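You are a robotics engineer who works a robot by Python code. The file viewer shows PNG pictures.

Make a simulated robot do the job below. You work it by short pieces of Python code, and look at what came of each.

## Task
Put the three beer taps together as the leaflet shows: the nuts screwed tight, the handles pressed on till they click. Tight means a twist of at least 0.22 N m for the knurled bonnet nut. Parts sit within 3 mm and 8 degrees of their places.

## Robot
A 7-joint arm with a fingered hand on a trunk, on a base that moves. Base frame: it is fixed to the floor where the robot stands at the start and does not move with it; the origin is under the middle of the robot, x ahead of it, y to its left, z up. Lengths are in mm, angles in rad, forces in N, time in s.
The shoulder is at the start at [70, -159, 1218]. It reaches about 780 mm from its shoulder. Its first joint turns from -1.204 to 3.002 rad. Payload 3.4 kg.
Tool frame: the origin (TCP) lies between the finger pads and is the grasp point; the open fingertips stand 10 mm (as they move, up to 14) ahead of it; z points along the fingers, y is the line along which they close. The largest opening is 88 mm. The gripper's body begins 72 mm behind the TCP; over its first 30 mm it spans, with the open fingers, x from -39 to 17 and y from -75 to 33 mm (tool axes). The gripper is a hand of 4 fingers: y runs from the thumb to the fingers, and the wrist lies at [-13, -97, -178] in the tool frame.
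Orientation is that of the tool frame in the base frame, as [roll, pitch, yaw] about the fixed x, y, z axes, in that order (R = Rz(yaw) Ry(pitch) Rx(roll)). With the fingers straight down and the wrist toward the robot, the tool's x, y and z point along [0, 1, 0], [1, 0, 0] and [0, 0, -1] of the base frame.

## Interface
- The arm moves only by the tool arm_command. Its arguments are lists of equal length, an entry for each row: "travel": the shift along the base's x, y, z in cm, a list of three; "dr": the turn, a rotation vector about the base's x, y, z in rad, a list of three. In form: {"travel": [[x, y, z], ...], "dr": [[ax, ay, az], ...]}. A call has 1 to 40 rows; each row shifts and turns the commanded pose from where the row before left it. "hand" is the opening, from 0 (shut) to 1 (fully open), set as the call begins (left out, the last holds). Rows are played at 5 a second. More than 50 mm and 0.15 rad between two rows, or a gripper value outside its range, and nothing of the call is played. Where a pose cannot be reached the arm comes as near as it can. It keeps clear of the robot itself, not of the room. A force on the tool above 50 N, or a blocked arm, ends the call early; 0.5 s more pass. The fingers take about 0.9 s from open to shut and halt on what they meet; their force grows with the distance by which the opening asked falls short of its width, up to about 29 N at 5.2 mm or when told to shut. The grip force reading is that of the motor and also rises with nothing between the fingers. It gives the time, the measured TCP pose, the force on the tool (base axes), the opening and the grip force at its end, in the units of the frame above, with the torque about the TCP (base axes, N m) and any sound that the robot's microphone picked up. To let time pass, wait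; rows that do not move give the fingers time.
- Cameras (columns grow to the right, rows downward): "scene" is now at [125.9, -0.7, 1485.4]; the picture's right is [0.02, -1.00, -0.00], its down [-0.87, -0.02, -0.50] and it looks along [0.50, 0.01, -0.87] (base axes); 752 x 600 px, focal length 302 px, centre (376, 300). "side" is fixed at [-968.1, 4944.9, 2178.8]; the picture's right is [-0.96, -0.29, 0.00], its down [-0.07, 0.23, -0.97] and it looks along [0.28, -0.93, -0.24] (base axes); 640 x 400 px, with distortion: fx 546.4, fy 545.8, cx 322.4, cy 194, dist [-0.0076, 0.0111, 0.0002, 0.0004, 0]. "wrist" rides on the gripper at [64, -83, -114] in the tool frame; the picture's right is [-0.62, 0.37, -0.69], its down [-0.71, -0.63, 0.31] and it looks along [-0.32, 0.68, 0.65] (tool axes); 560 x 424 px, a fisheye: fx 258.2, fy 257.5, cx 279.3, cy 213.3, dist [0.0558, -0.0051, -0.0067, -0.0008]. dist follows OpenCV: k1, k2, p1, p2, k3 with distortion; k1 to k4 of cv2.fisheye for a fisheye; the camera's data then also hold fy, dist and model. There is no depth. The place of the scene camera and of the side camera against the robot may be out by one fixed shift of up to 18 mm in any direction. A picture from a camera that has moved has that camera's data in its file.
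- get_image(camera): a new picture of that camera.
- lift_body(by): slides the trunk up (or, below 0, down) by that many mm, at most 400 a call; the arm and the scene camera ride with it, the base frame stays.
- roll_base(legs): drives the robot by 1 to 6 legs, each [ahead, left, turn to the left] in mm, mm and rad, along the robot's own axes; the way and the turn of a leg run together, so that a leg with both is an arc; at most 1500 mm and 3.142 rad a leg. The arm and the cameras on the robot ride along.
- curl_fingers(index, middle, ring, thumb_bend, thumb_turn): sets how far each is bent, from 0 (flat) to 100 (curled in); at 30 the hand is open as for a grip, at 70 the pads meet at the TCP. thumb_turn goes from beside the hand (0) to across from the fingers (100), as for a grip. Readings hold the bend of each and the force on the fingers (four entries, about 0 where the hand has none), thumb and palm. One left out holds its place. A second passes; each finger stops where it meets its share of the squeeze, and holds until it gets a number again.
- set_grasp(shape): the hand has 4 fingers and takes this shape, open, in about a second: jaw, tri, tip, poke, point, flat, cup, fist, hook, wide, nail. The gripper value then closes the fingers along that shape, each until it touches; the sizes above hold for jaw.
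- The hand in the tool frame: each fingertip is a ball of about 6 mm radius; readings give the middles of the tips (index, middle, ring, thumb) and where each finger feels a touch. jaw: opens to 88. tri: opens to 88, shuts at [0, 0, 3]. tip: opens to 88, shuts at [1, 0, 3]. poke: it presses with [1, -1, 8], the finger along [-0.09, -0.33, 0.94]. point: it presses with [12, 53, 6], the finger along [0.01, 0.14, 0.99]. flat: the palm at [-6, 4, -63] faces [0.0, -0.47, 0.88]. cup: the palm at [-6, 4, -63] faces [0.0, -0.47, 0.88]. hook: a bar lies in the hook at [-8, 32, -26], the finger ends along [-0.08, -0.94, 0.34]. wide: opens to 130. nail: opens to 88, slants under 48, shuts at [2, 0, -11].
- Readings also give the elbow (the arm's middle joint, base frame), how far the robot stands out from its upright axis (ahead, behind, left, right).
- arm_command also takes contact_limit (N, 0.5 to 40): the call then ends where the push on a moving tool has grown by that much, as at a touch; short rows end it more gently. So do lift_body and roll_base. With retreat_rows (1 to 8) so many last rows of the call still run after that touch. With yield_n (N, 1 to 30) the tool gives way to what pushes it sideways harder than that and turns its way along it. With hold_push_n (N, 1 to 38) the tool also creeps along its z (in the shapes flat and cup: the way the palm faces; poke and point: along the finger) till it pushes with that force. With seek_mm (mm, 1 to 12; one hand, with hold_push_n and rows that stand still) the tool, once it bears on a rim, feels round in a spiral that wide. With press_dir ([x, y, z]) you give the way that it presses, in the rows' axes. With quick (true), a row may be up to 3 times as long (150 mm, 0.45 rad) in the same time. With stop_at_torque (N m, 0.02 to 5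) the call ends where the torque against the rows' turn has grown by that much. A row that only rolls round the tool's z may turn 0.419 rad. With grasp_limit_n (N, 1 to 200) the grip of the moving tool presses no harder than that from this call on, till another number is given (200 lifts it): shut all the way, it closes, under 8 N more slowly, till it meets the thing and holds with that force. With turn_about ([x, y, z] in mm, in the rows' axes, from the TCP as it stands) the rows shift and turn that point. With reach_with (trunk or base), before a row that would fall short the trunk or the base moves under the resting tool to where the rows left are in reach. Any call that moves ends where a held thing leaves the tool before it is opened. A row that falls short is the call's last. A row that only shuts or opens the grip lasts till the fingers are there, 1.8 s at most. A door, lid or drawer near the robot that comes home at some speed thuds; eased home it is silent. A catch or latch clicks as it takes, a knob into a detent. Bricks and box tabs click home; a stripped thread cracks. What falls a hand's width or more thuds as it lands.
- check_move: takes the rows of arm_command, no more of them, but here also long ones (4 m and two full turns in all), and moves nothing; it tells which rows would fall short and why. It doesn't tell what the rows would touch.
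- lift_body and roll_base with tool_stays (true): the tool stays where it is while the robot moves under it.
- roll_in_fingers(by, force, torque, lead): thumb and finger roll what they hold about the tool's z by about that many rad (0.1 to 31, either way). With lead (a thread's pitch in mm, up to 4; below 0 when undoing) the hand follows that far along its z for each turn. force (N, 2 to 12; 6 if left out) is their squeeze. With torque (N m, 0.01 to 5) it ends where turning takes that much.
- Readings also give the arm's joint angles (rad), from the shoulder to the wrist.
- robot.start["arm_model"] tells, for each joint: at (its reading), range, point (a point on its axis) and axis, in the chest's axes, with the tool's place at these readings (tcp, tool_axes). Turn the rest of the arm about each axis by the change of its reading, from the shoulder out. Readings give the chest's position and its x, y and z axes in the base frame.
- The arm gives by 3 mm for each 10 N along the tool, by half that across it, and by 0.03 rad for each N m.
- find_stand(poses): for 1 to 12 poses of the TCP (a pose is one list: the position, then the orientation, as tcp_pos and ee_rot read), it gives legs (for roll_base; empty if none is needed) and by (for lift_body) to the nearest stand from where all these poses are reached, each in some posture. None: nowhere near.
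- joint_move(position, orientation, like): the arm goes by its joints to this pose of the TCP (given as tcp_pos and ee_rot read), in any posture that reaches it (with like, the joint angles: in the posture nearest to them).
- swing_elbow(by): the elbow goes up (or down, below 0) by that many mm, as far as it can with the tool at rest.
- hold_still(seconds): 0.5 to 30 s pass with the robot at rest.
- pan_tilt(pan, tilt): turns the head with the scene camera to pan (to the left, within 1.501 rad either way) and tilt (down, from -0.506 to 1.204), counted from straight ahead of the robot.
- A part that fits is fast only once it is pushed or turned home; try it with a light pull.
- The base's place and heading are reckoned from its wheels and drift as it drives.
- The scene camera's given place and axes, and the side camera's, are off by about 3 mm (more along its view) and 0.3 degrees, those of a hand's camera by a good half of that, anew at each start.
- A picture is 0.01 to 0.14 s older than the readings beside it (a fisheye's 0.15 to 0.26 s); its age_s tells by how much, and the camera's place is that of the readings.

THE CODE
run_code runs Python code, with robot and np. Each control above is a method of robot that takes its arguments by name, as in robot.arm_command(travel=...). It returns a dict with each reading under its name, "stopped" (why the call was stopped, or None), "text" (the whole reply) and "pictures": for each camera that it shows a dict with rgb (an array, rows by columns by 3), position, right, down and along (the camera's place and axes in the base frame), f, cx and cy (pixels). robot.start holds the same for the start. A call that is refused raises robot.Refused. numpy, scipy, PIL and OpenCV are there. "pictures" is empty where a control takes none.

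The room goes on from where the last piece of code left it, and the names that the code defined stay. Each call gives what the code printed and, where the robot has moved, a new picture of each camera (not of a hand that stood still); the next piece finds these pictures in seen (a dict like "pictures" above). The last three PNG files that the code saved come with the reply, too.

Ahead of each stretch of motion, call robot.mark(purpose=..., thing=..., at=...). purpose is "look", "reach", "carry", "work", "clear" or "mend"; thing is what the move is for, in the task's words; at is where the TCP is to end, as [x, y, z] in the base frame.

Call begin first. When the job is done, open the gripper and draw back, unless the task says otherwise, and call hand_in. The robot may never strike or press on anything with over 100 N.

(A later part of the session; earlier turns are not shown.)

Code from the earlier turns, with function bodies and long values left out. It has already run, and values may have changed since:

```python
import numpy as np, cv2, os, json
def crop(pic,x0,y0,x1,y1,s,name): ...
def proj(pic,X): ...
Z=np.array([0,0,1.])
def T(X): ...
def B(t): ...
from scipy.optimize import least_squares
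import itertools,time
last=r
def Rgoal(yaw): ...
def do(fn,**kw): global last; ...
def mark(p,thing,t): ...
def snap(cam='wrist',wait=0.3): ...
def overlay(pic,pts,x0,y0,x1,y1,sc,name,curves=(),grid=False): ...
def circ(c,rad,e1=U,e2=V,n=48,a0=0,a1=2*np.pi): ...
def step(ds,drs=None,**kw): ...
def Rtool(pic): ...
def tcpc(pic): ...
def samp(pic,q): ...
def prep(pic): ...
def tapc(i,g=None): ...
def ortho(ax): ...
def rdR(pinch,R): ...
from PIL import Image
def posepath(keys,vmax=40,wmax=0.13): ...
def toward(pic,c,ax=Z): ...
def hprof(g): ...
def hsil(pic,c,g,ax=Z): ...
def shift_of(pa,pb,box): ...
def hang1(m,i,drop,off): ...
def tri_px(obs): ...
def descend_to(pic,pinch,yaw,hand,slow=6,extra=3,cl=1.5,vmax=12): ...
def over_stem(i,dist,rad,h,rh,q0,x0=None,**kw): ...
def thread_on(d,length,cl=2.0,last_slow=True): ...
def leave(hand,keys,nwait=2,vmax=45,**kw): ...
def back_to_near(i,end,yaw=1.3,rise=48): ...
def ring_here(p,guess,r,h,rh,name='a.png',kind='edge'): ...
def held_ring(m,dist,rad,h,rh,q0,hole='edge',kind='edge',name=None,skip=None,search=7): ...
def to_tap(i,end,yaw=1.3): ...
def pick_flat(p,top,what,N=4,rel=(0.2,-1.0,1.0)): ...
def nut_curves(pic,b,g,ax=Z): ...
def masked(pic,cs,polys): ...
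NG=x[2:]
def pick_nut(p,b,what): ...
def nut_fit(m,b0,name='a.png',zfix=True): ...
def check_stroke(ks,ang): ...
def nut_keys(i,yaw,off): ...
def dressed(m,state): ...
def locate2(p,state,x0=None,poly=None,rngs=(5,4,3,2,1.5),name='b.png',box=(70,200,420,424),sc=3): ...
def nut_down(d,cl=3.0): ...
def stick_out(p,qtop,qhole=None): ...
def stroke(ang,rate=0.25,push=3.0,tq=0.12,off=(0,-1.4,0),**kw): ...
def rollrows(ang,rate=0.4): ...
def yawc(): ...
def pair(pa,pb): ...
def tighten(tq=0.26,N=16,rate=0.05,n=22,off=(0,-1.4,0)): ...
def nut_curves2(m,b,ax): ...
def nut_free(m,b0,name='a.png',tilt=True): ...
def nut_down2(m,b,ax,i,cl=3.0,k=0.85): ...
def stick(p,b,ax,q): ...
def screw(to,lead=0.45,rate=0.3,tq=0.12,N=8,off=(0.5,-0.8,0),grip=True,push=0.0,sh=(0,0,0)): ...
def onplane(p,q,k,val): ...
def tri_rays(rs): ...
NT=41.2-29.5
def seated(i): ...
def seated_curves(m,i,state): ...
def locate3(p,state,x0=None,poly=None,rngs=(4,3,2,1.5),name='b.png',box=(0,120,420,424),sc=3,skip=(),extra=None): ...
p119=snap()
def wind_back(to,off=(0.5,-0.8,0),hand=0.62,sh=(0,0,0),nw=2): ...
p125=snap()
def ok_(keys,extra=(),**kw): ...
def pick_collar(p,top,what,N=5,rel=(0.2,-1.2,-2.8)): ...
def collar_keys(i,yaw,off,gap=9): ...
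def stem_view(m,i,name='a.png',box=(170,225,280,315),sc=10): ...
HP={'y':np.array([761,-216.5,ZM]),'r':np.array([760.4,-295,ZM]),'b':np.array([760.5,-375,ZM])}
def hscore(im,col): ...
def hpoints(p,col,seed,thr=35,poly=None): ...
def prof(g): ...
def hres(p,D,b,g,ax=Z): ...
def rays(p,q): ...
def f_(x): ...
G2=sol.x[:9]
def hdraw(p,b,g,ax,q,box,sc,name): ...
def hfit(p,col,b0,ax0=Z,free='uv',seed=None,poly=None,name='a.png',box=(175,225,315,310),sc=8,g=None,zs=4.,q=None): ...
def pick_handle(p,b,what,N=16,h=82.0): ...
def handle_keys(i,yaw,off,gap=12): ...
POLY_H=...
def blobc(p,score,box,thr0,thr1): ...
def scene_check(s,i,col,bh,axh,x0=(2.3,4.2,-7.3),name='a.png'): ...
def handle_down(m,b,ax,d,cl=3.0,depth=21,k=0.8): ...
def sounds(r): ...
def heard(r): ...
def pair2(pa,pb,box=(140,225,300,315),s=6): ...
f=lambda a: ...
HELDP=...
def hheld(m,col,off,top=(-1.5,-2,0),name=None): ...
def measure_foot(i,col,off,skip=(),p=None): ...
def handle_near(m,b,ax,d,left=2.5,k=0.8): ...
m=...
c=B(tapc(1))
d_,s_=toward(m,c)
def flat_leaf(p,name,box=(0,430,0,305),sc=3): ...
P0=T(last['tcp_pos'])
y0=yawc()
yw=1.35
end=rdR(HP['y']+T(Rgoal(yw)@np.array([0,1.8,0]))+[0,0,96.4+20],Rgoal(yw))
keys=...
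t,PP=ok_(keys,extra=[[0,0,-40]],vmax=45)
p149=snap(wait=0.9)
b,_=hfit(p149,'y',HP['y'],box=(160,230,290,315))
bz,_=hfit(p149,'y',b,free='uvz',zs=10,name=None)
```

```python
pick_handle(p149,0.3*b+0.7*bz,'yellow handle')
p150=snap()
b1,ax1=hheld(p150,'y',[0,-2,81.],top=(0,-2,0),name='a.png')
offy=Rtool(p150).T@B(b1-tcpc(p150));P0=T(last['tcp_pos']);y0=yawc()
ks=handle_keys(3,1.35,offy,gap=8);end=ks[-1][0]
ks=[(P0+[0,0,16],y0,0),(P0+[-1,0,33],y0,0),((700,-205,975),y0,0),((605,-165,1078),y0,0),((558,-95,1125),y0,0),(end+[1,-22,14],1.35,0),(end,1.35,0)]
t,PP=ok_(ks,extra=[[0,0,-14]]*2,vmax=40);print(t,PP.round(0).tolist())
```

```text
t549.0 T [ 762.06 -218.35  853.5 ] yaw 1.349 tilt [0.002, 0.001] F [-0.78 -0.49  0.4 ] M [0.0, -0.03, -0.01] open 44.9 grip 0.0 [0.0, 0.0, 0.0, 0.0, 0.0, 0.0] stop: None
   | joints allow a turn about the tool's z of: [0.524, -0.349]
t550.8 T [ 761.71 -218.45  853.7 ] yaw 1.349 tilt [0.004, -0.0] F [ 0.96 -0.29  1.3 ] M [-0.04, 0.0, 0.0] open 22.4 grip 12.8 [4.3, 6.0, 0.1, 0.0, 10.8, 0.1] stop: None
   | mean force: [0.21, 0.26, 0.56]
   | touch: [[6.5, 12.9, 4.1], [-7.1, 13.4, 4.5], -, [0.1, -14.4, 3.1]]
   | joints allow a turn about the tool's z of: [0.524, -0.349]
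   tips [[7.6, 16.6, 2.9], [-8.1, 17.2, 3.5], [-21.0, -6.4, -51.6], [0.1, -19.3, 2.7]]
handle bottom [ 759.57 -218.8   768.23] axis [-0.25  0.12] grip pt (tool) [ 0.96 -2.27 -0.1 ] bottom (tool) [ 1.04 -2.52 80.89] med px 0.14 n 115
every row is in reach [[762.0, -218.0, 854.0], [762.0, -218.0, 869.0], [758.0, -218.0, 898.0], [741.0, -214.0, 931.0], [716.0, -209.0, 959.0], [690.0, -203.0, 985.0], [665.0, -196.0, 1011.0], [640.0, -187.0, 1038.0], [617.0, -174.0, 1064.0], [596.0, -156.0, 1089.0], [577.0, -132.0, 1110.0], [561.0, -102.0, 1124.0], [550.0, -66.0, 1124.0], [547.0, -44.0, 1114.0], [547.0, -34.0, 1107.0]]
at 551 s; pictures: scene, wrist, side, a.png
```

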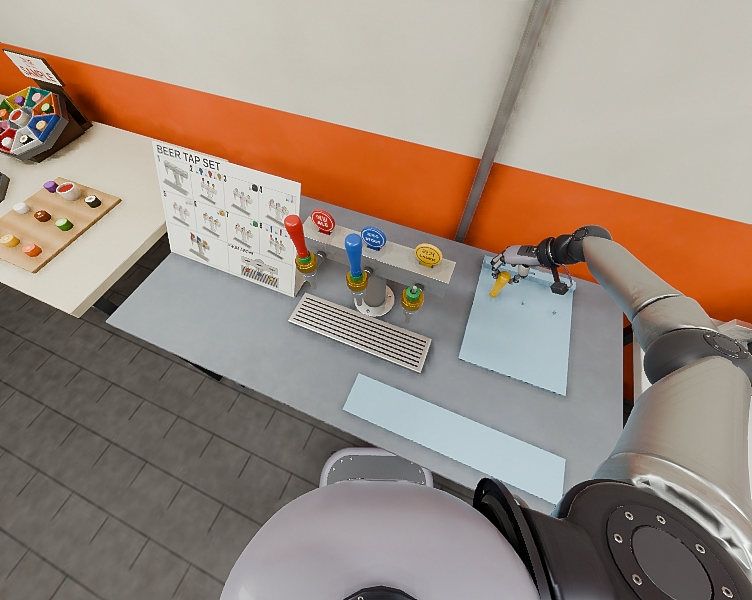

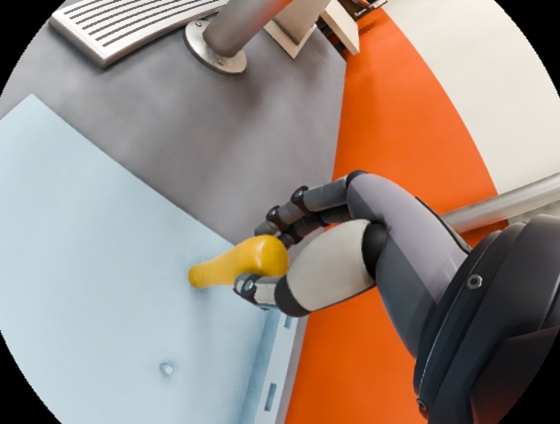

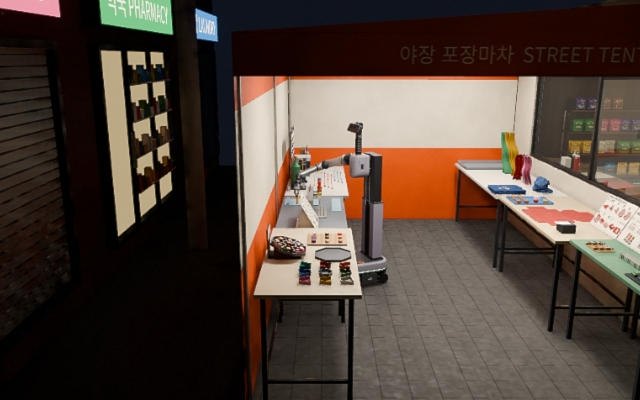

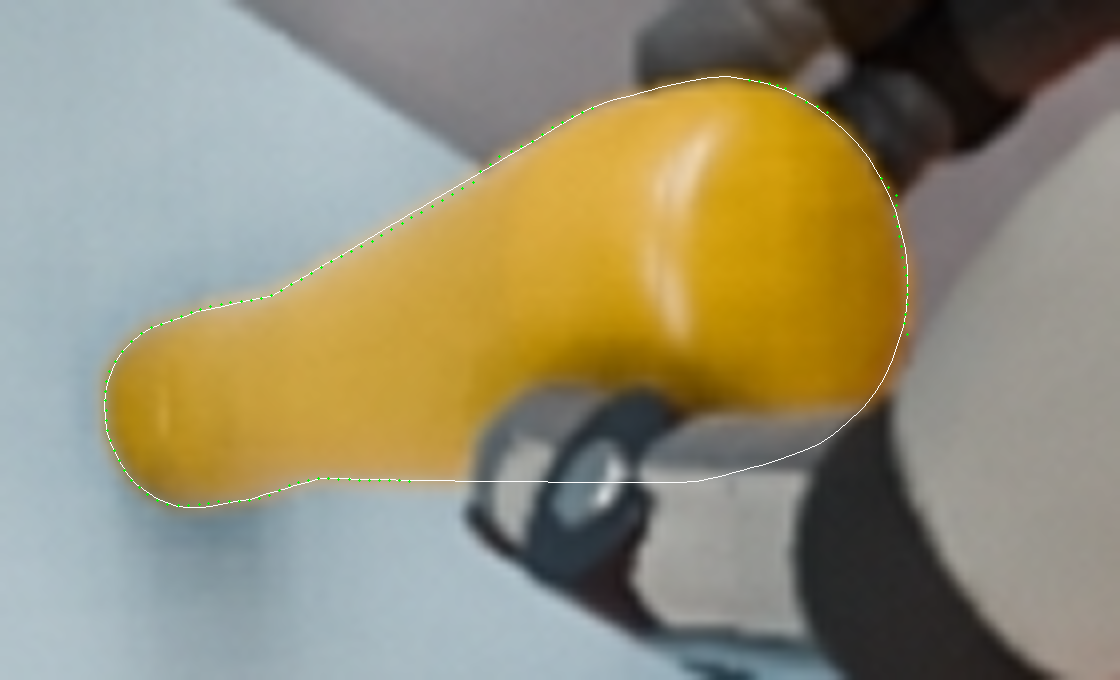

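```python
tr,dr,PP=posepath(ks,vmax=40)
mark('carry','yellow handle to tap 3',ks[-1][0]+[0,0,-22])
do('arm_command',travel=tr,dr=dr)
time.sleep(0.6)
p151,m,bh,axh,d,ds=measure_foot(3,'y',offy,skip=(1,2))
```

```text
t555.0 T [ 546.55  -34.3  1106.1 ] yaw 1.349 tilt [-0.003, -0.002] F [-0.36 -0.83 -1.  ] M [0.0, 0.01, 0.0] open 21.6 grip 11.9 [5.2, 7.3, 0.1, 0.0, 12.5, 0.1] stop: None
   | touch: [[6.3, 12.7, 4.5], [-7.3, 13.8, 4.0], -, [-1.1, -14.6, 2.3]]
   | joints allow a turn about the tool's z of: [3.665, -3.142]
fit [-0.82  1.92  0.63  0.   -0.01  0.  ] med px 0.18
corr [-0.82  1.92  0.63] [-0.02 -6.52  1.74] pinch [ 545.46  -30.47 1103.9 ]
handle bottom [ 539.76  -35.05 1022.66] axis [3.32 1.91] grip pt (tool) [ 0.56 -2.06  0.43] bottom (tool) [ 4.65 -5.62 81.25] med px 0.14 n 99
foot to stem top [ 5.48  2.53 -7.24]
cam [-0.1   0.28] foot shift across -1.66 [ 0.14 -0.99  0.  ] up 3.58 [0.83 0.12 0.55] bias 0.5 43
by the scene camera [ 2.74  0.46 -9.2 ]
at 555 s; pictures: scene, wrist, side, c.png, b.png, a.png
```

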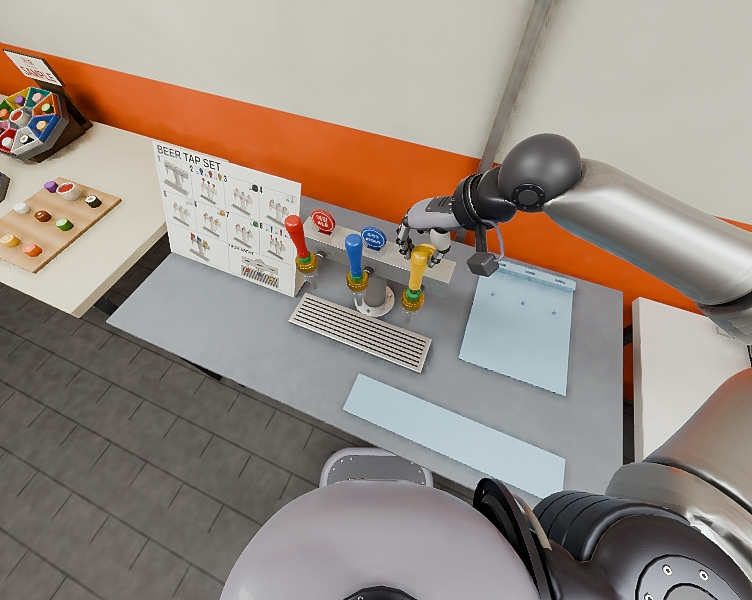

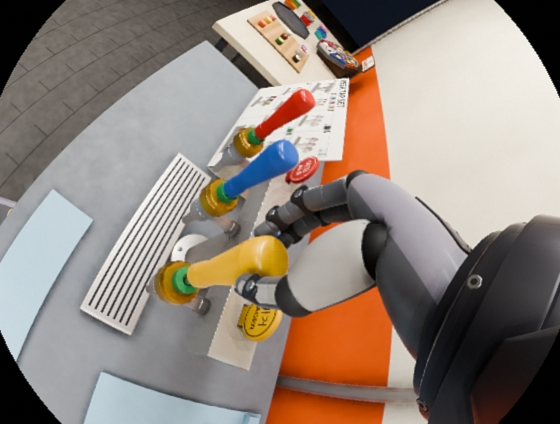

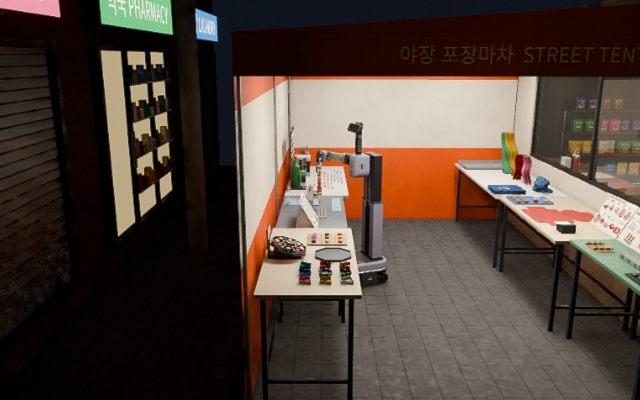

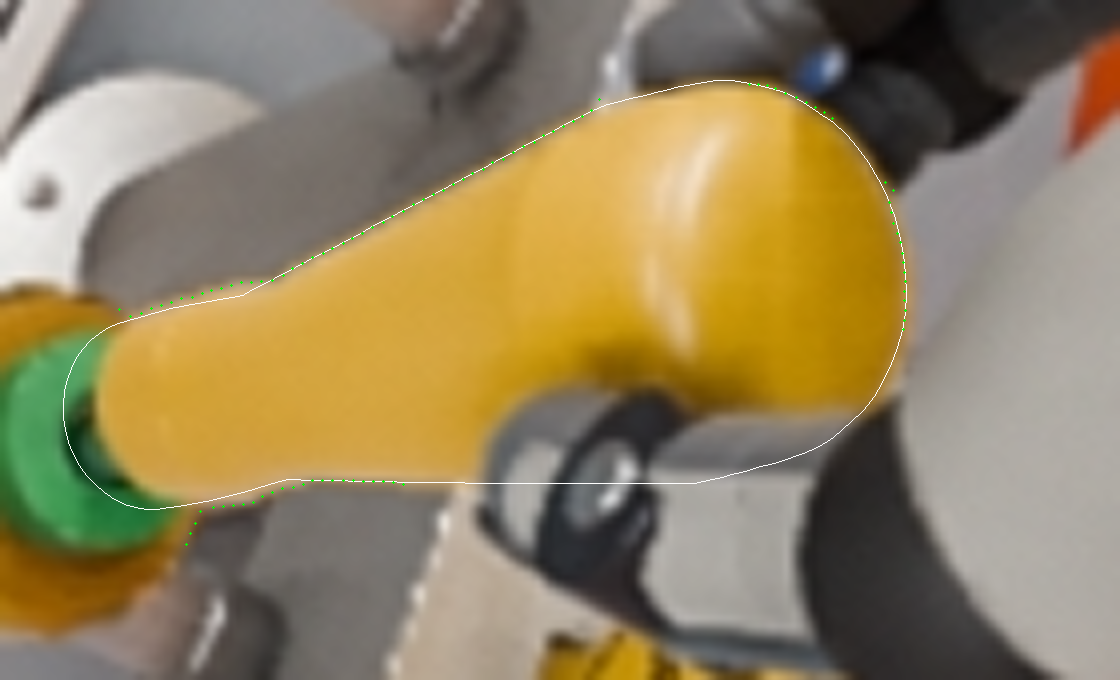

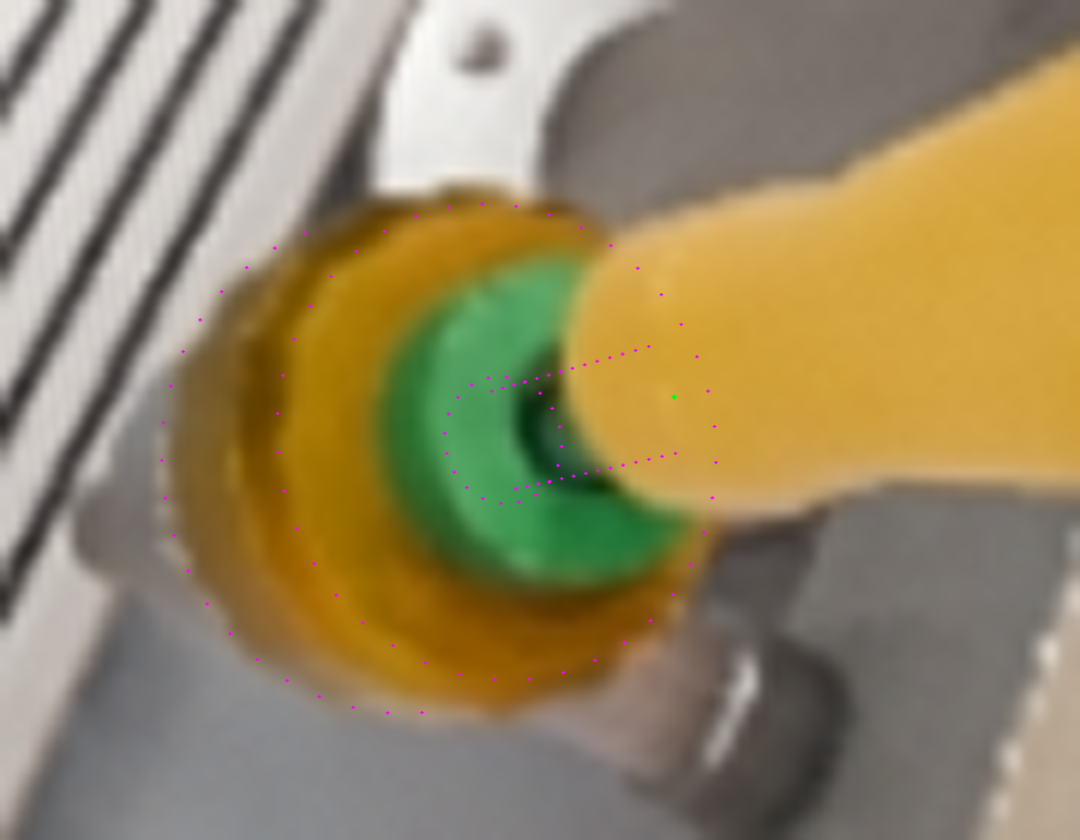

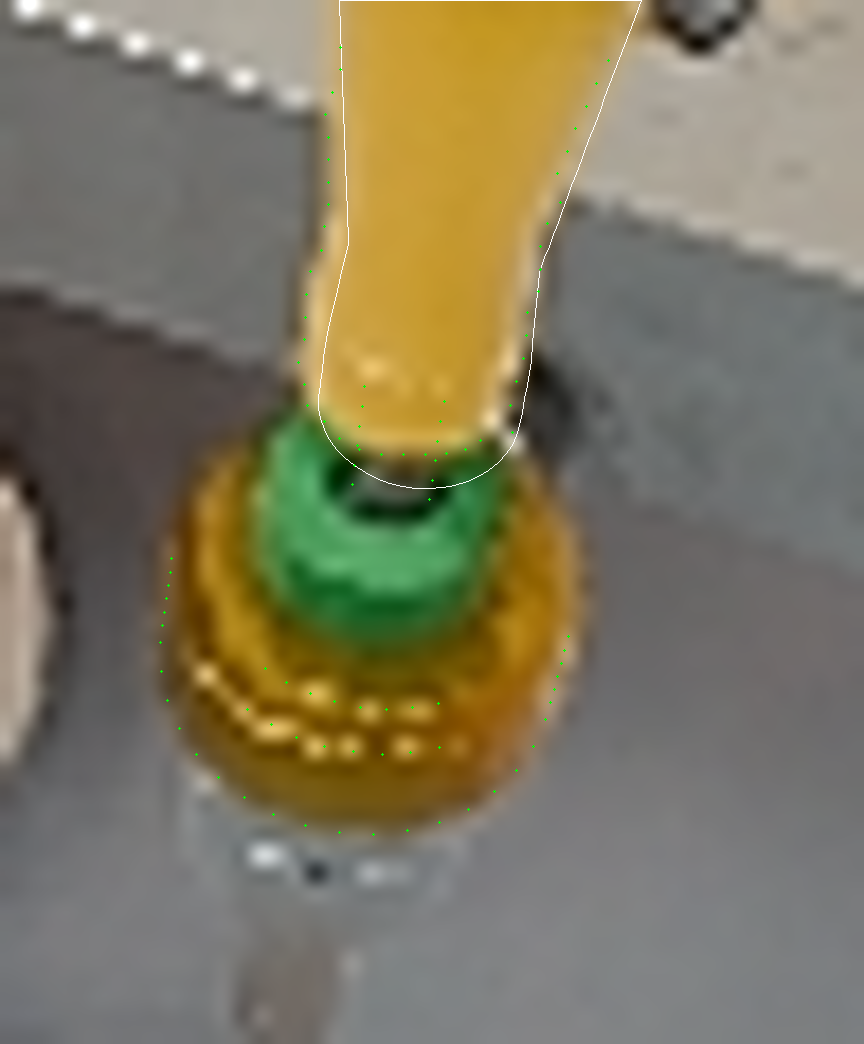

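```python
def hedge(p,b,ax,rg,poly):
    z,r=prof(G2);e1,e2=ortho(ax);S=6;mk=np.zeros((424*S,560*S),np.uint8);prev=None
    for zz,rr in zip(z,r):
        c=((proj(p,circ(B(b)+zz*ax,rr,e1,e2,48))+.5)*S-.5).astype(np.float32)
        cv2.fillConvexPoly(mk,cv2.convexHull(c if prev is None else np.r_[c,prev]).round().astype(np.int32),1);prev=c
    from scipy.ndimage import gaussian_filter1d
    cn=gaussian_filter1d(max(cv2.findContours(mk,cv2.RETR_EXTERNAL,cv2.CHAIN_APPROX_NONE)[0],key=len)[:,0].astype(float),4,axis=0,mode='wrap')
    t=np.roll(cn,-4,0)-np.roll(cn,4,0);t/=np.linalg.norm(t,axis=1)[:,None];q=((cn+.5)/S-.5)[::7];nm=np.stack([t[:,1],-t[:,0]],1)[::7]
    prep(p);ss=np.arange(-rg-.5,rg+.51,.1);pr=samp(p,q[:,None]+ss[None,:,None]*nm[:,None]);g=np.linalg.norm(pr[:,10:]-pr[:,:-10],axis=2);sm=ss[5:-5]
    w=np.clip(g-0.6*g.max(1)[:,None],0,None);q=q+((w*sm).sum(1)/w.sum(1))[:,None]*nm
    return q[np.array([cv2.pointPolygonTest(poly,(float(a),float(b)),True)<-1.5 for a,b in q])&(g.max(1)>18)]
def hheld(m,col,off,top=(0.8,-2.2,0),name=None):
    R=Rtool(m);b=tcpc(m)+T(R@np.array(off));ax=R@(np.array(top)-np.array(off));ax/=np.linalg.norm(ax)
    for rg in(3.5,2.2,1.8):
        q=hedge(m,b,ax,rg,HELDP);b,ax=hfit(m,col,b,ax0=ax,free='uvzt',zs=1.2,name=name if rg<2 else None,q=q)
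    return b,ax
p151,m,bh,axh,d,ds=measure_foot(3,'y',offy,skip=(1,2))
```

```text
fit [-0.76  1.98  0.74  0.   -0.01  0.  ] med px 0.17
corr [-0.76  1.98  0.74] [-0.27 -6.21  1.74] pinch [ 545.48  -30.43 1103.97]
handle bottom [ 541.47  -33.39 1025.85] axis [ 0.24 -1.23] grip pt (tool) [ 2.56 -5.38 -2.86] bottom (tool) [ 3.33 -3.65 78.12] med px 0.26 n 123
handle bottom [ 541.39  -33.36 1025.95] axis [ 0.26 -1.35] grip pt (tool) [ 2.58 -5.54 -2.95] bottom (tool) [ 3.42 -3.64 78.02] med px 0.22 n 124
handle bottom [ 541.4   -33.38 1025.98] axis [ 0.23 -1.34] grip pt (tool) [ 2.61 -5.54 -2.99] bottom (tool) [ 3.4  -3.65 77.99] med px 0.23 n 124
foot to stem top [  3.84   0.86 -10.56]
cam [-0.14  0.28] foot shift across -1.02 [ 0.15 -0.99  0.  ] up 0.59 [0.82 0.12 0.55] bias 0.47 44
by the scene camera [  3.49  -0.22 -10.89]
at 555 s; pictures: c.png, b.png, a.png
```

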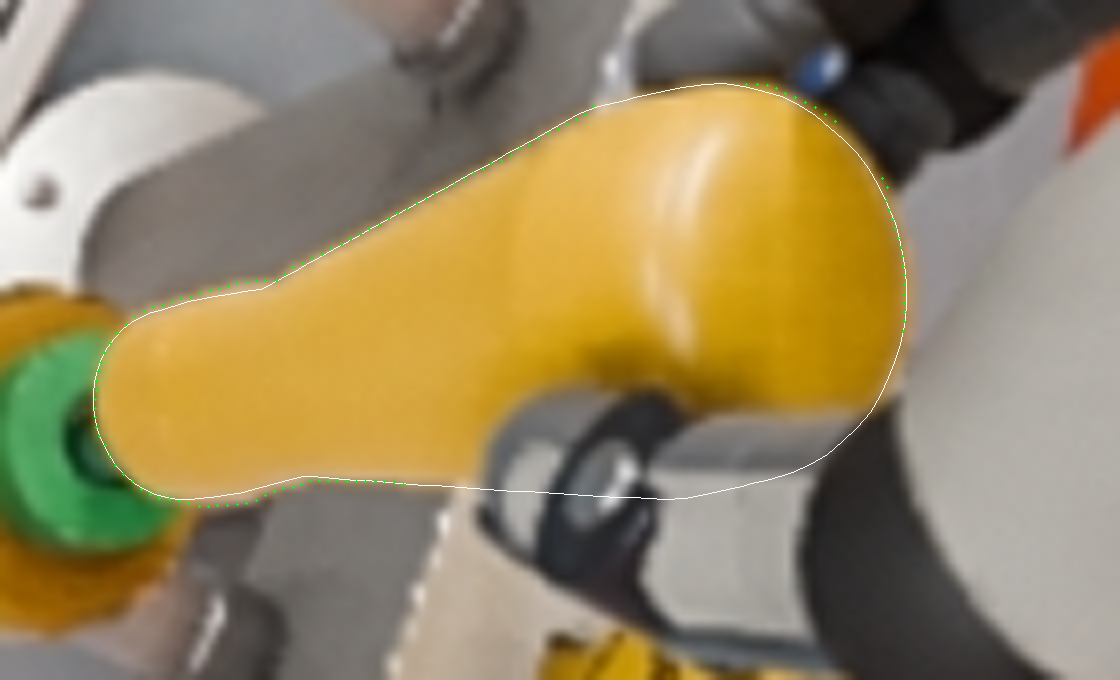

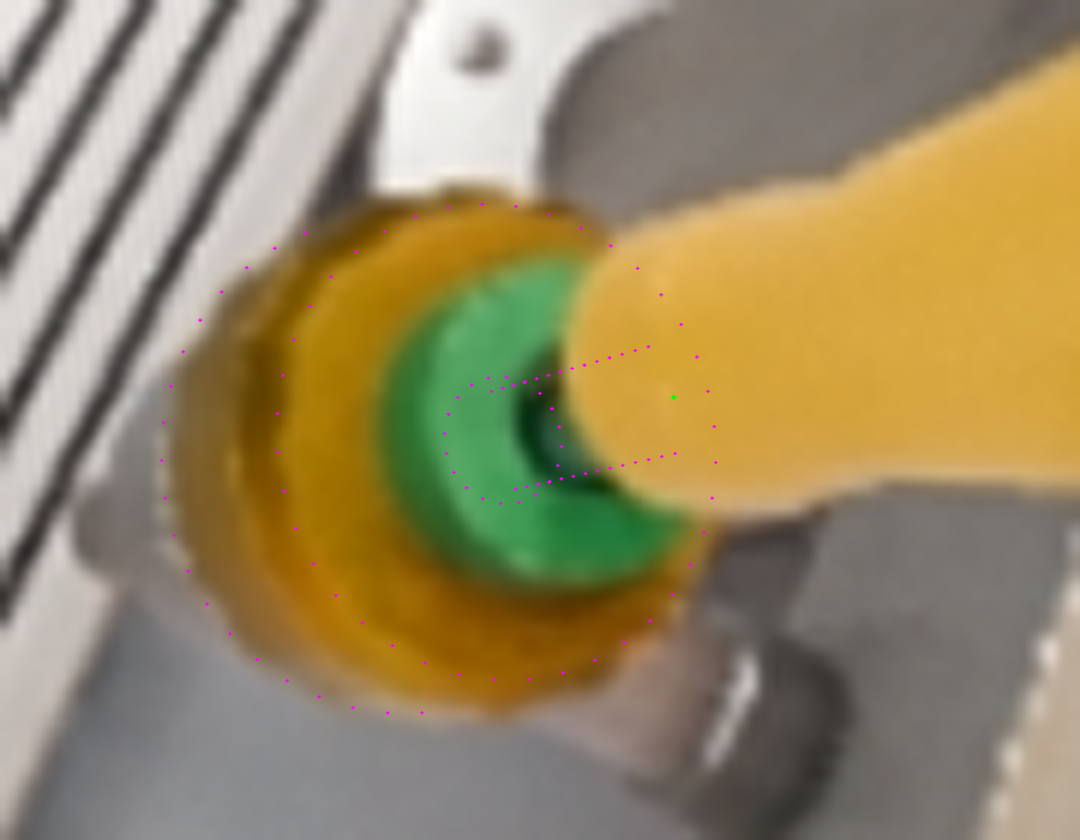

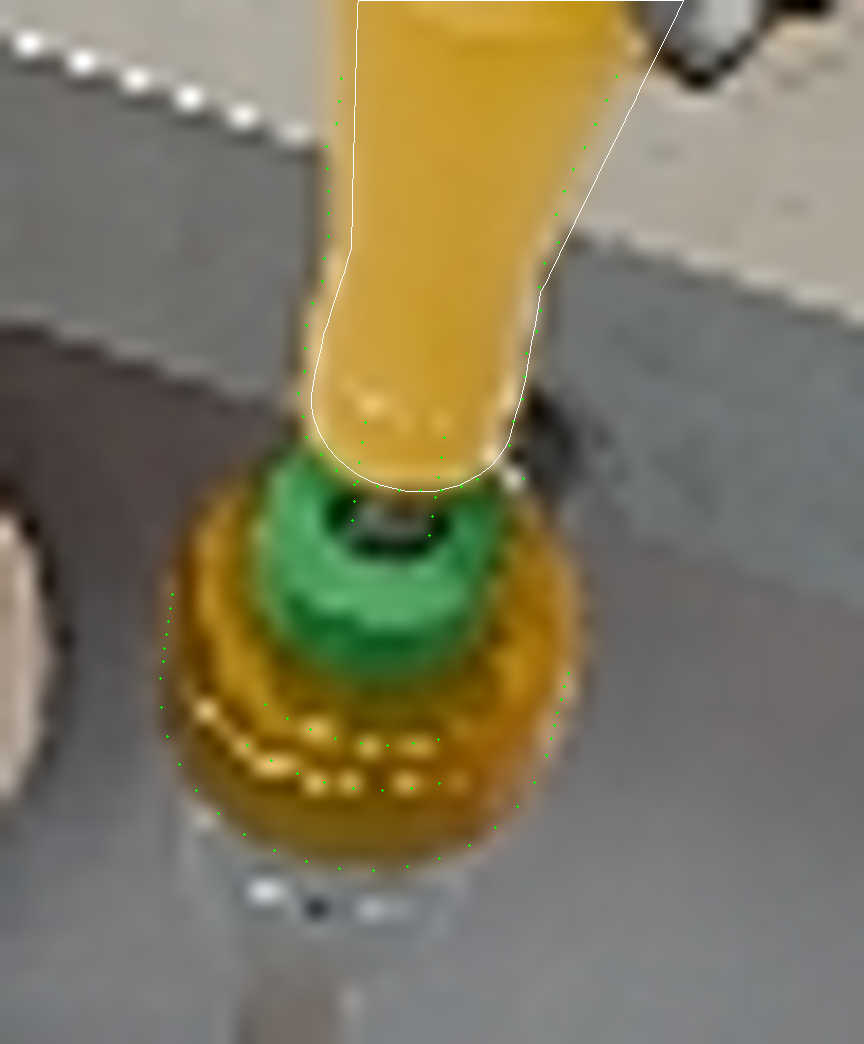

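```python
def hheld(m,col,off,top=(0.9,-2.3,0),name=None):
    R=Rtool(m);pc=B(tcpc(m));x=np.r_[off[:2],top[:2],0.];L=off[2]
    def pose(x):
        f=pc+R@np.r_[x[:2],L];t=pc+R@np.r_[x[2:4],L-81];ax=(t-f)/np.linalg.norm(t-f);return T(f),ax
    for rg in(3.5,2.2,1.8):
        b,ax=pose(x);q=hedge(m,b,ax,rg,HELDP);D=rays(m,q)
        sol=least_squares(lambda x:np.r_[hres(m,D,pose(x)[0],G2,pose(x)[1])-x[4],(x[2:4]-top[:2])/1.5],x,loss='cauchy',f_scale=.4);x=sol.x
    b,ax=pose(x);print('foot',b.round(2),'axis',np.degrees(T(ax)[:2]).round(2),'in the hand',x.round(2),'med px %.2f'%np.median(np.abs(sol.fun)))
    if name:hdraw(m,b,G2,ax,q,np.array((175,225,315,310)),8,name)
    return b,ax
hheld(p150,'y',offy)
p151,m,bh,axh,d,ds=measure_foot(3,'y',offy,skip=(1,2))
dd=d+[0.15,-0.35,0];assert np.linalg.norm(dd[:2]-[2.4,-0.5])<1.3,dd
handle_near(m,bh,axh,dd)
offy=Rtool(m).T@B(bh-tcpc(m))
p152,m,bh,axh,d,ds=measure_foot(3,'y',offy,skip=(1,2))
```

```text
foot [ 759.55 -218.8   768.24] axis [-0.26  0.09] in the hand [ 1.05 -2.53  0.97 -2.31 -0.01] med px 0.14
fit [-0.67  1.9   0.67  0.   -0.01  0.  ] med px 0.19
corr [-0.67  1.9   0.67] [ 0.03 -5.9   1.76] pinch [ 545.53  -30.48 1103.89]
foot [ 543.08  -32.06 1022.99] axis [ 0.59 -1.04] in the hand [ 2.09 -1.97  0.92 -3.33  0.67] med px 0.21
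foot to stem top [ 2.16 -0.46 -7.58]
cam [-0.12  0.26] foot shift across 0.1 [ 0.15 -0.99  0.  ] up 0.64 [0.82 0.13 0.55] bias 0.53 44
by the scene camera [ 1.62 -0.45 -7.93]
t556.0 T [ 549.13  -33.41 1100.3 ] yaw 1.348 tilt [0.004, -0.012] F [-0.05  0.54 -0.4 ] M [-0.03, -0.01, -0.03] open 22.2 grip 11.6 [4.6, 6.3, 0.1, 0.1, 10.4, 0.0] stop: None
   | touch: [[4.5, 12.8, 3.6], [-6.7, 14.2, 3.7], -, [-2.1, -15.1, 2.3]]
   | joints allow a turn about the tool's z of: [3.665, -3.142]
fit [-0.57  0.6   3.02  0.01 -0.    0.  ] med px 0.11
corr [-0.57  0.6   3.02] [ 5.06 -3.09  1.92] pinch [ 547.6   -30.54 1100.08]
foot [ 546.58  -33.2  1019.18] axis [-0.36 -0.42] in the hand [ 1.28 -2.41  0.79 -3.5   0.74] med px 0.16
foot to stem top [-1.34  0.68 -3.77]
cam [-0.15  0.25] foot shift across -0.62 [ 0.14 -0.99  0.  ] up -1.28 [0.82 0.12 0.55] bias 0.45 44
by the scene camera [-0.19  0.22 -3.06]
at 556 s; pictures: scene, wrist, side, c.png, b.png, a.png
```

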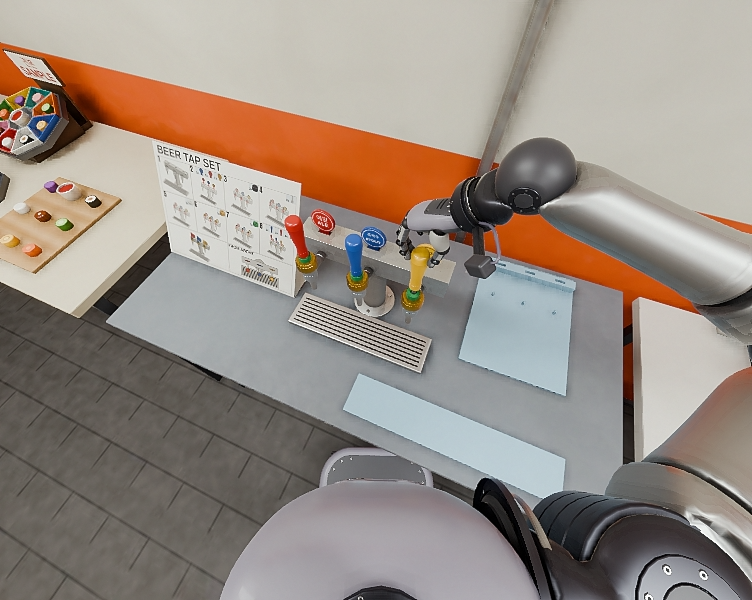

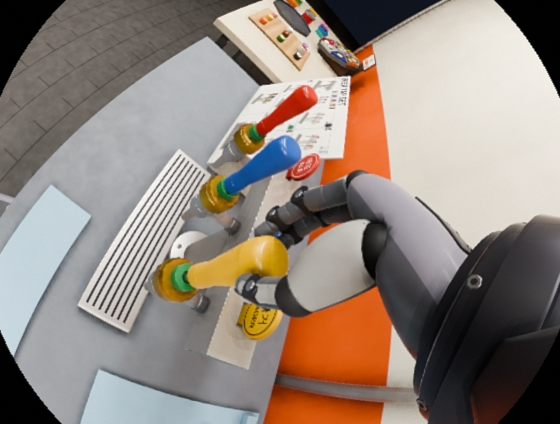

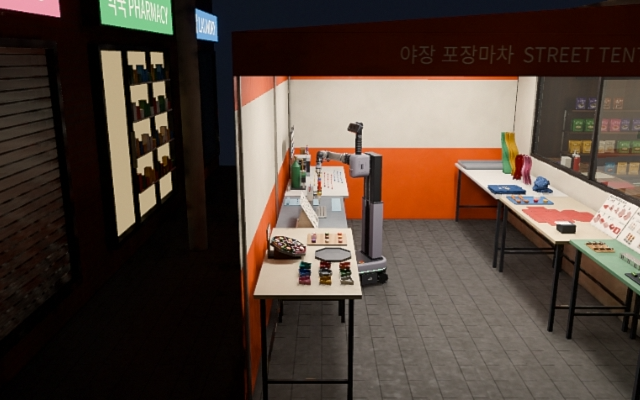

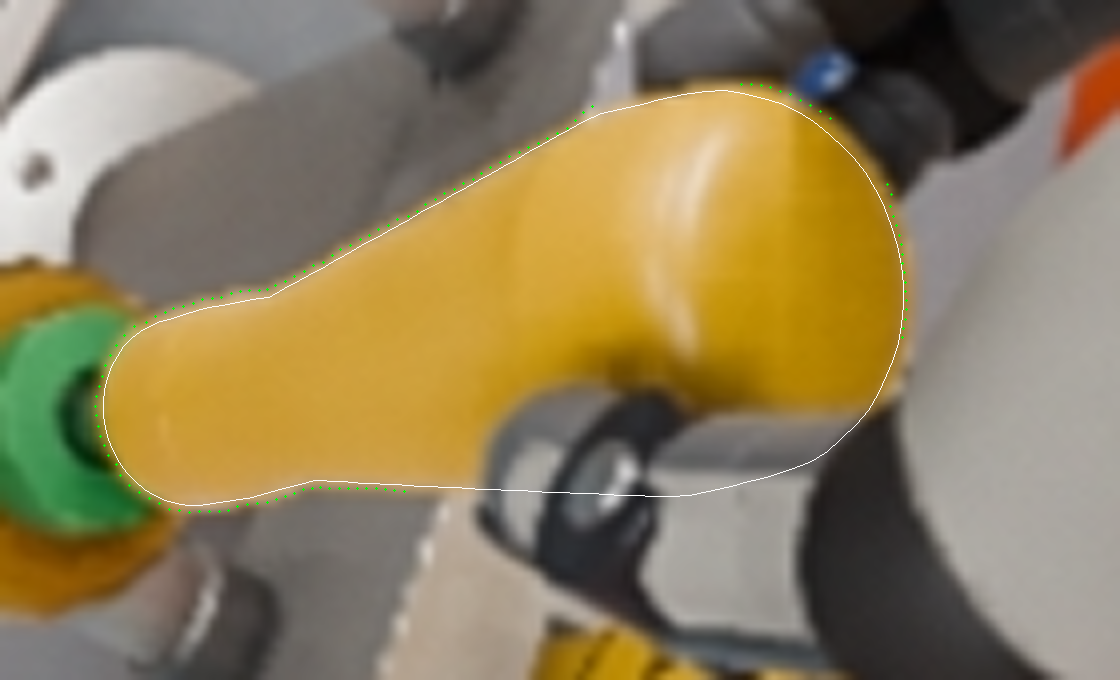

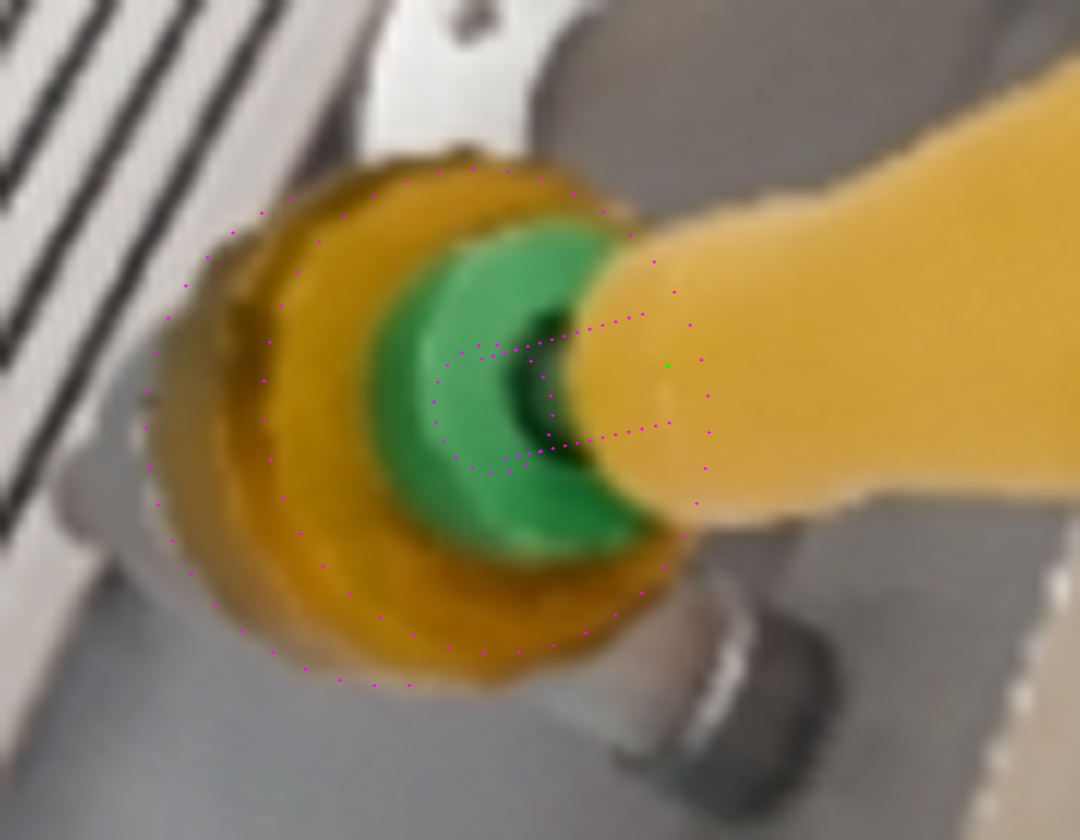

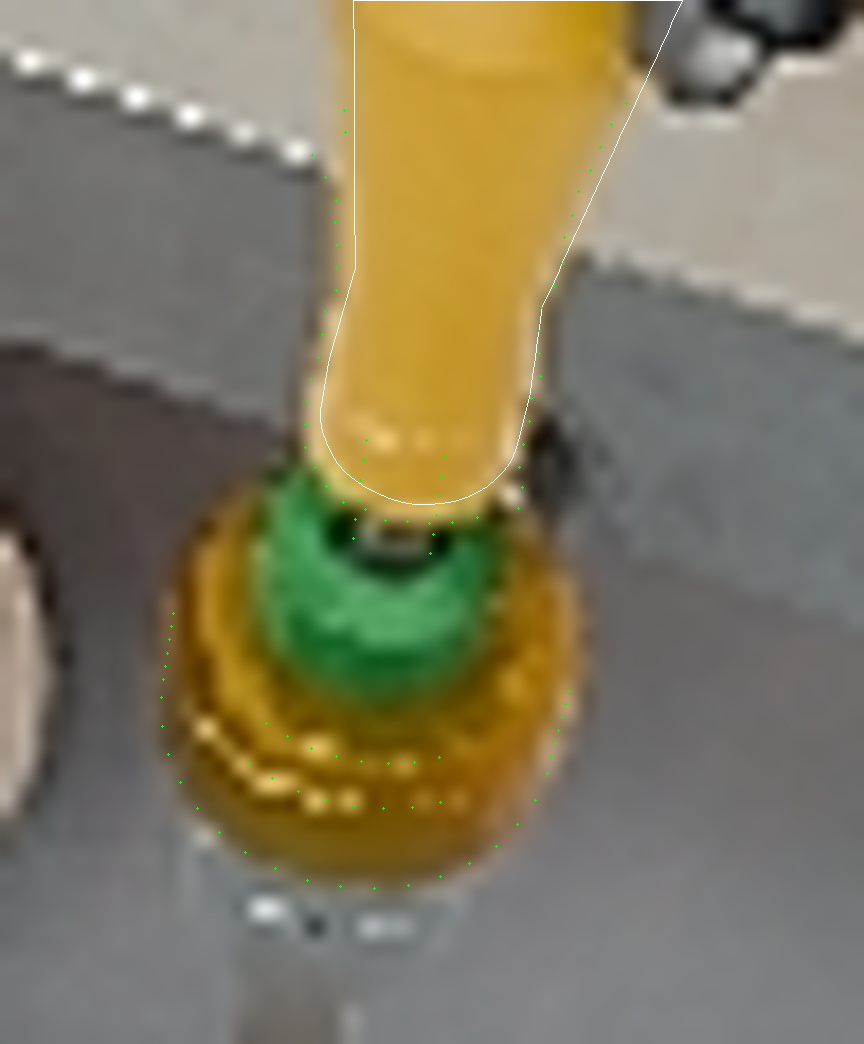

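```python
z0=last['tcp_pos'][2]
r=step([[-1.1,0.25,-0.6],[0,0,-1.4],[0,0,-2],[0,0,-2]]+[[0,0,-3]]*6,contact_limit=4);print('went down',z0-last['tcp_pos'][2],heard(r))
p153=snap();crop(p153,130,200,320,330,6,'b.png')
```

```text
t558.3 T [ 548.44  -33.93 1087.1 ] yaw 1.348 tilt [0.002, -0.013] F [-0.53 -0.36 -0.5 ] M [-0.05, -0.01, -0.03] open 22.6 grip 14.8 [6.7, 7.5, 0.0, 0.0, 13.8, 0.0] stop: stopped in row 9: the force on the tool changed by as much as was asked; the commanded pose now lies on the row's line, as far along as the tool got
   | touch: [[4.9, 12.6, 2.8], [-6.7, 14.4, 4.0], -, [0.1, -15.7, 3.1]]
   | joints allow a turn about the tool's z of: [3.665, -3.142]
   | heard: snap
   | stopped in row 9: the force on the tool changed by as much as was asked; the commanded pose now lies on the row's line, as far along as the tool got
went down 13.200000000000045 ['heard: snap']
at 558 s; pictures: scene, wrist, side, b.png
```

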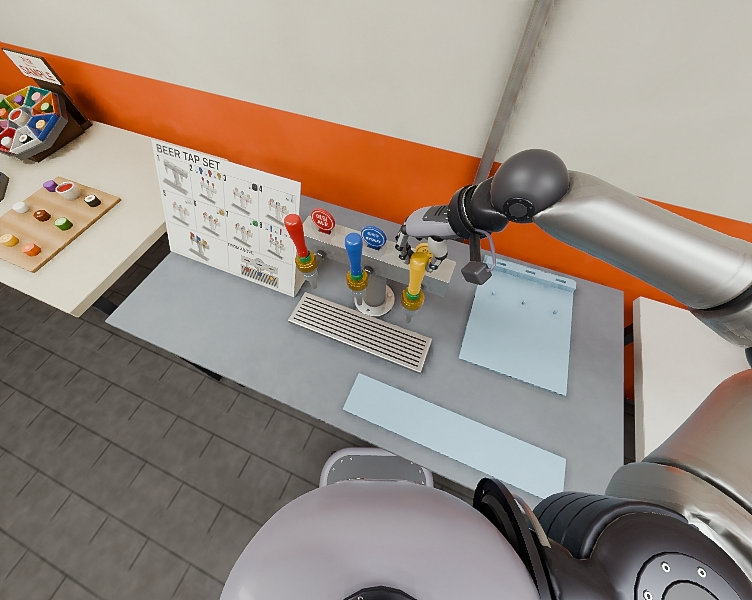

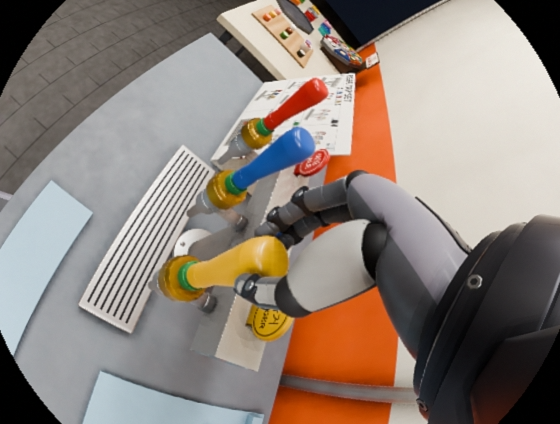

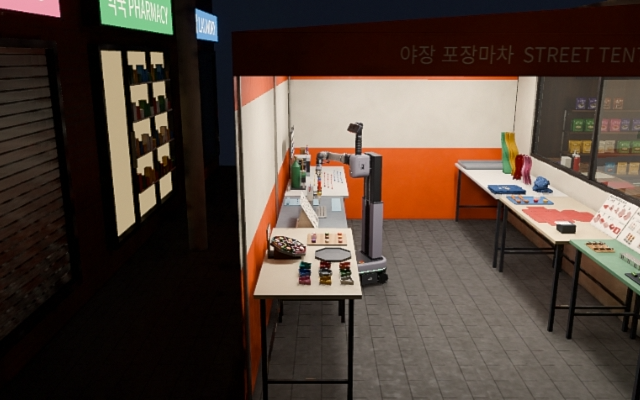

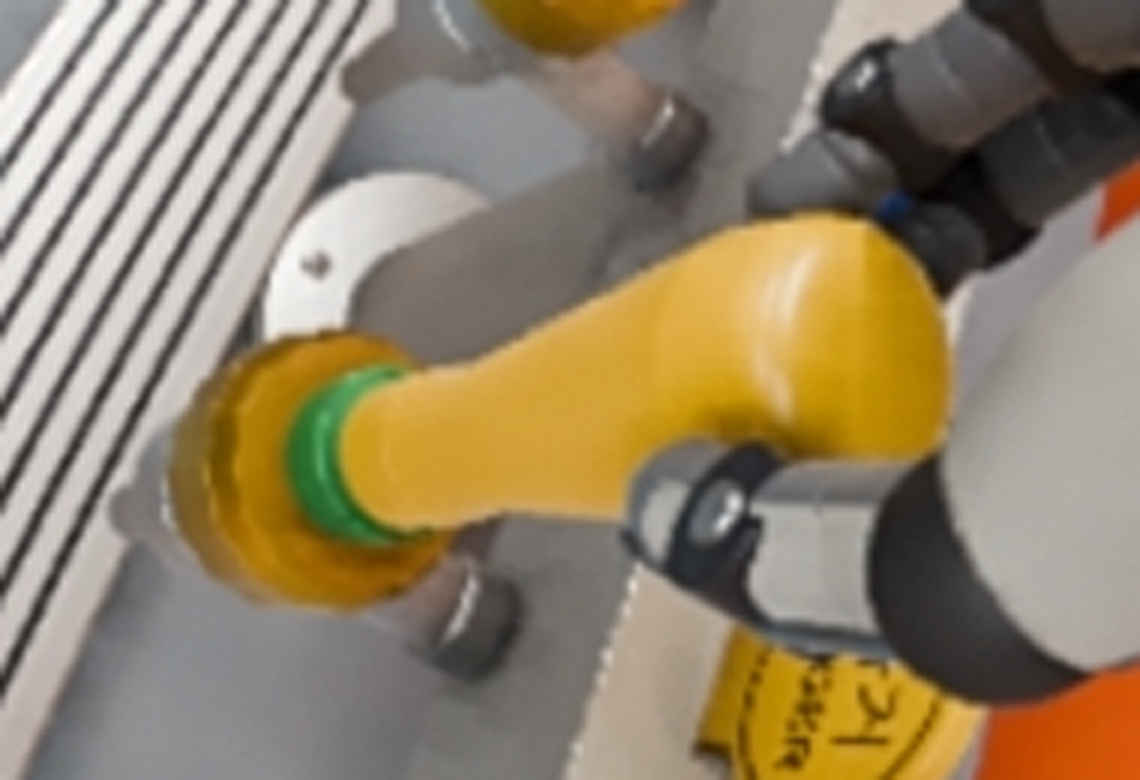

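```python
mark('work','yellow handle on tap 3',T(last['tcp_pos']))
z0=last['tcp_pos'][2]
r=step([[0,0,-2]]*3+[[0,0,-1.3]]*2,contact_limit=13);print('press: moved',round(last['tcp_pos'][2]-z0,1),last['contact_force'],heard(r))
pa=snap();f0=last['contact_force'][2];n=max(f0,0)/1.25+2.6
r=step([[0,0,n/5]]*5);print('pull: moved',round(last['tcp_pos'][2]-z0,1),last['contact_force'],heard(r))
pb=snap();pair2(pa,pb)
for p in(p153,pa,pb):
    m,x=locate3(p,{1:'n',2:'n',3:'n'},poly=POLY_H,rngs=(4,3,2,1.5),name=None,skip=(1,2));bh,axh=hheld(m,'y',offy);dd=bh-tapc(3);print('   foot over rim, put on the axis: %.1f'%(dd[2]+(dd[:2]@[.77,.64])/.525))
```

```text
t560.4 T [ 548.12  -33.62 1086.6 ] yaw 1.348 tilt [0.012, -0.007] F [-1.28 -0.76  3.7 ] M [-0.05, -0.01, 0.0] open 22.6 grip 15.7 [7.1, 8.4, 0.1, 0.0, 15.3, 0.0] stop: stopped in row 5: the force on the tool changed by as much as was asked; the commanded pose now lies on the row's line, as far along as the tool got
   | touch: [[5.0, 13.3, 2.8], [-6.7, 14.7, 4.4], -, [-0.9, -15.5, 2.2]]
   | joints allow a turn about the tool's z of: [3.665, -3.142]
   | stopped in row 5: the force on the tool changed by as much as was asked; the commanded pose now lies on the row's line, as far along as the tool got
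press: moved -0.5 [-1.0, -1.1, 3.7] []
t561.8 T [ 547.8   -32.27 1088.9 ] yaw 1.347 tilt [0.005, -0.017] F [-0.13  0.25 -4.1 ] M [-0.04, -0.01, 0.0] open 22.5 grip 16.3 [6.3, 7.4, 0.1, 0.0, 13.4, 0.0] stop: None
   | touch: [[5.6, 13.1, 3.0], [-7.4, 14.5, 3.4], -, [-0.2, -14.8, 2.8]]
   | joints allow a turn about the tool's z of: [3.665, -3.142]
pull: moved 1.8 [-0.2, 0.2, -4.1] []
fit [-1.42  1.18 -1.08  0.   -0.    0.  ] med px 0.18
corr [-1.42  1.18 -1.08] [ 1.02 -3.26  0.87] pinch [ 547.27  -30.24 1084.3 ]
foot [ 545.45  -33.05 1003.41] axis [ 0.34 -0.25] in the hand [ 2.05 -2.35  0.61 -3.38  0.75] med px 0.15
   foot over rim, put on the axis: 30.4
fit [-0.59  0.86  0.19  0.   -0.    0.  ] med px 0.16
corr [-0.59  0.86  0.19] [ 1.24 -1.95  1.58] pinch [ 547.37  -29.58 1083.9 ]
foot [ 545.63  -32.64 1002.99] axis [0.42 0.05] in the hand [ 2.19 -2.96  0.46 -3.17  0.83] med px 0.16
   foot over rim, put on the axis: 30.7
fit [-1.16  1.35 -0.14  0.   -0.01  0.  ] med px 0.17
corr [-1.16  1.35 -0.14] [ 2.61 -8.16  1.89] pinch [ 546.27  -29.85 1085.55]
foot [ 544.99  -32.93 1004.67] axis [-0.22 -0.25] in the hand [ 1.72 -2.4   0.79 -3.7   0.76] med px 0.15
   foot over rim, put on the axis: 31.1
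at 562 s; pictures: scene, wrist, side, a.png
```

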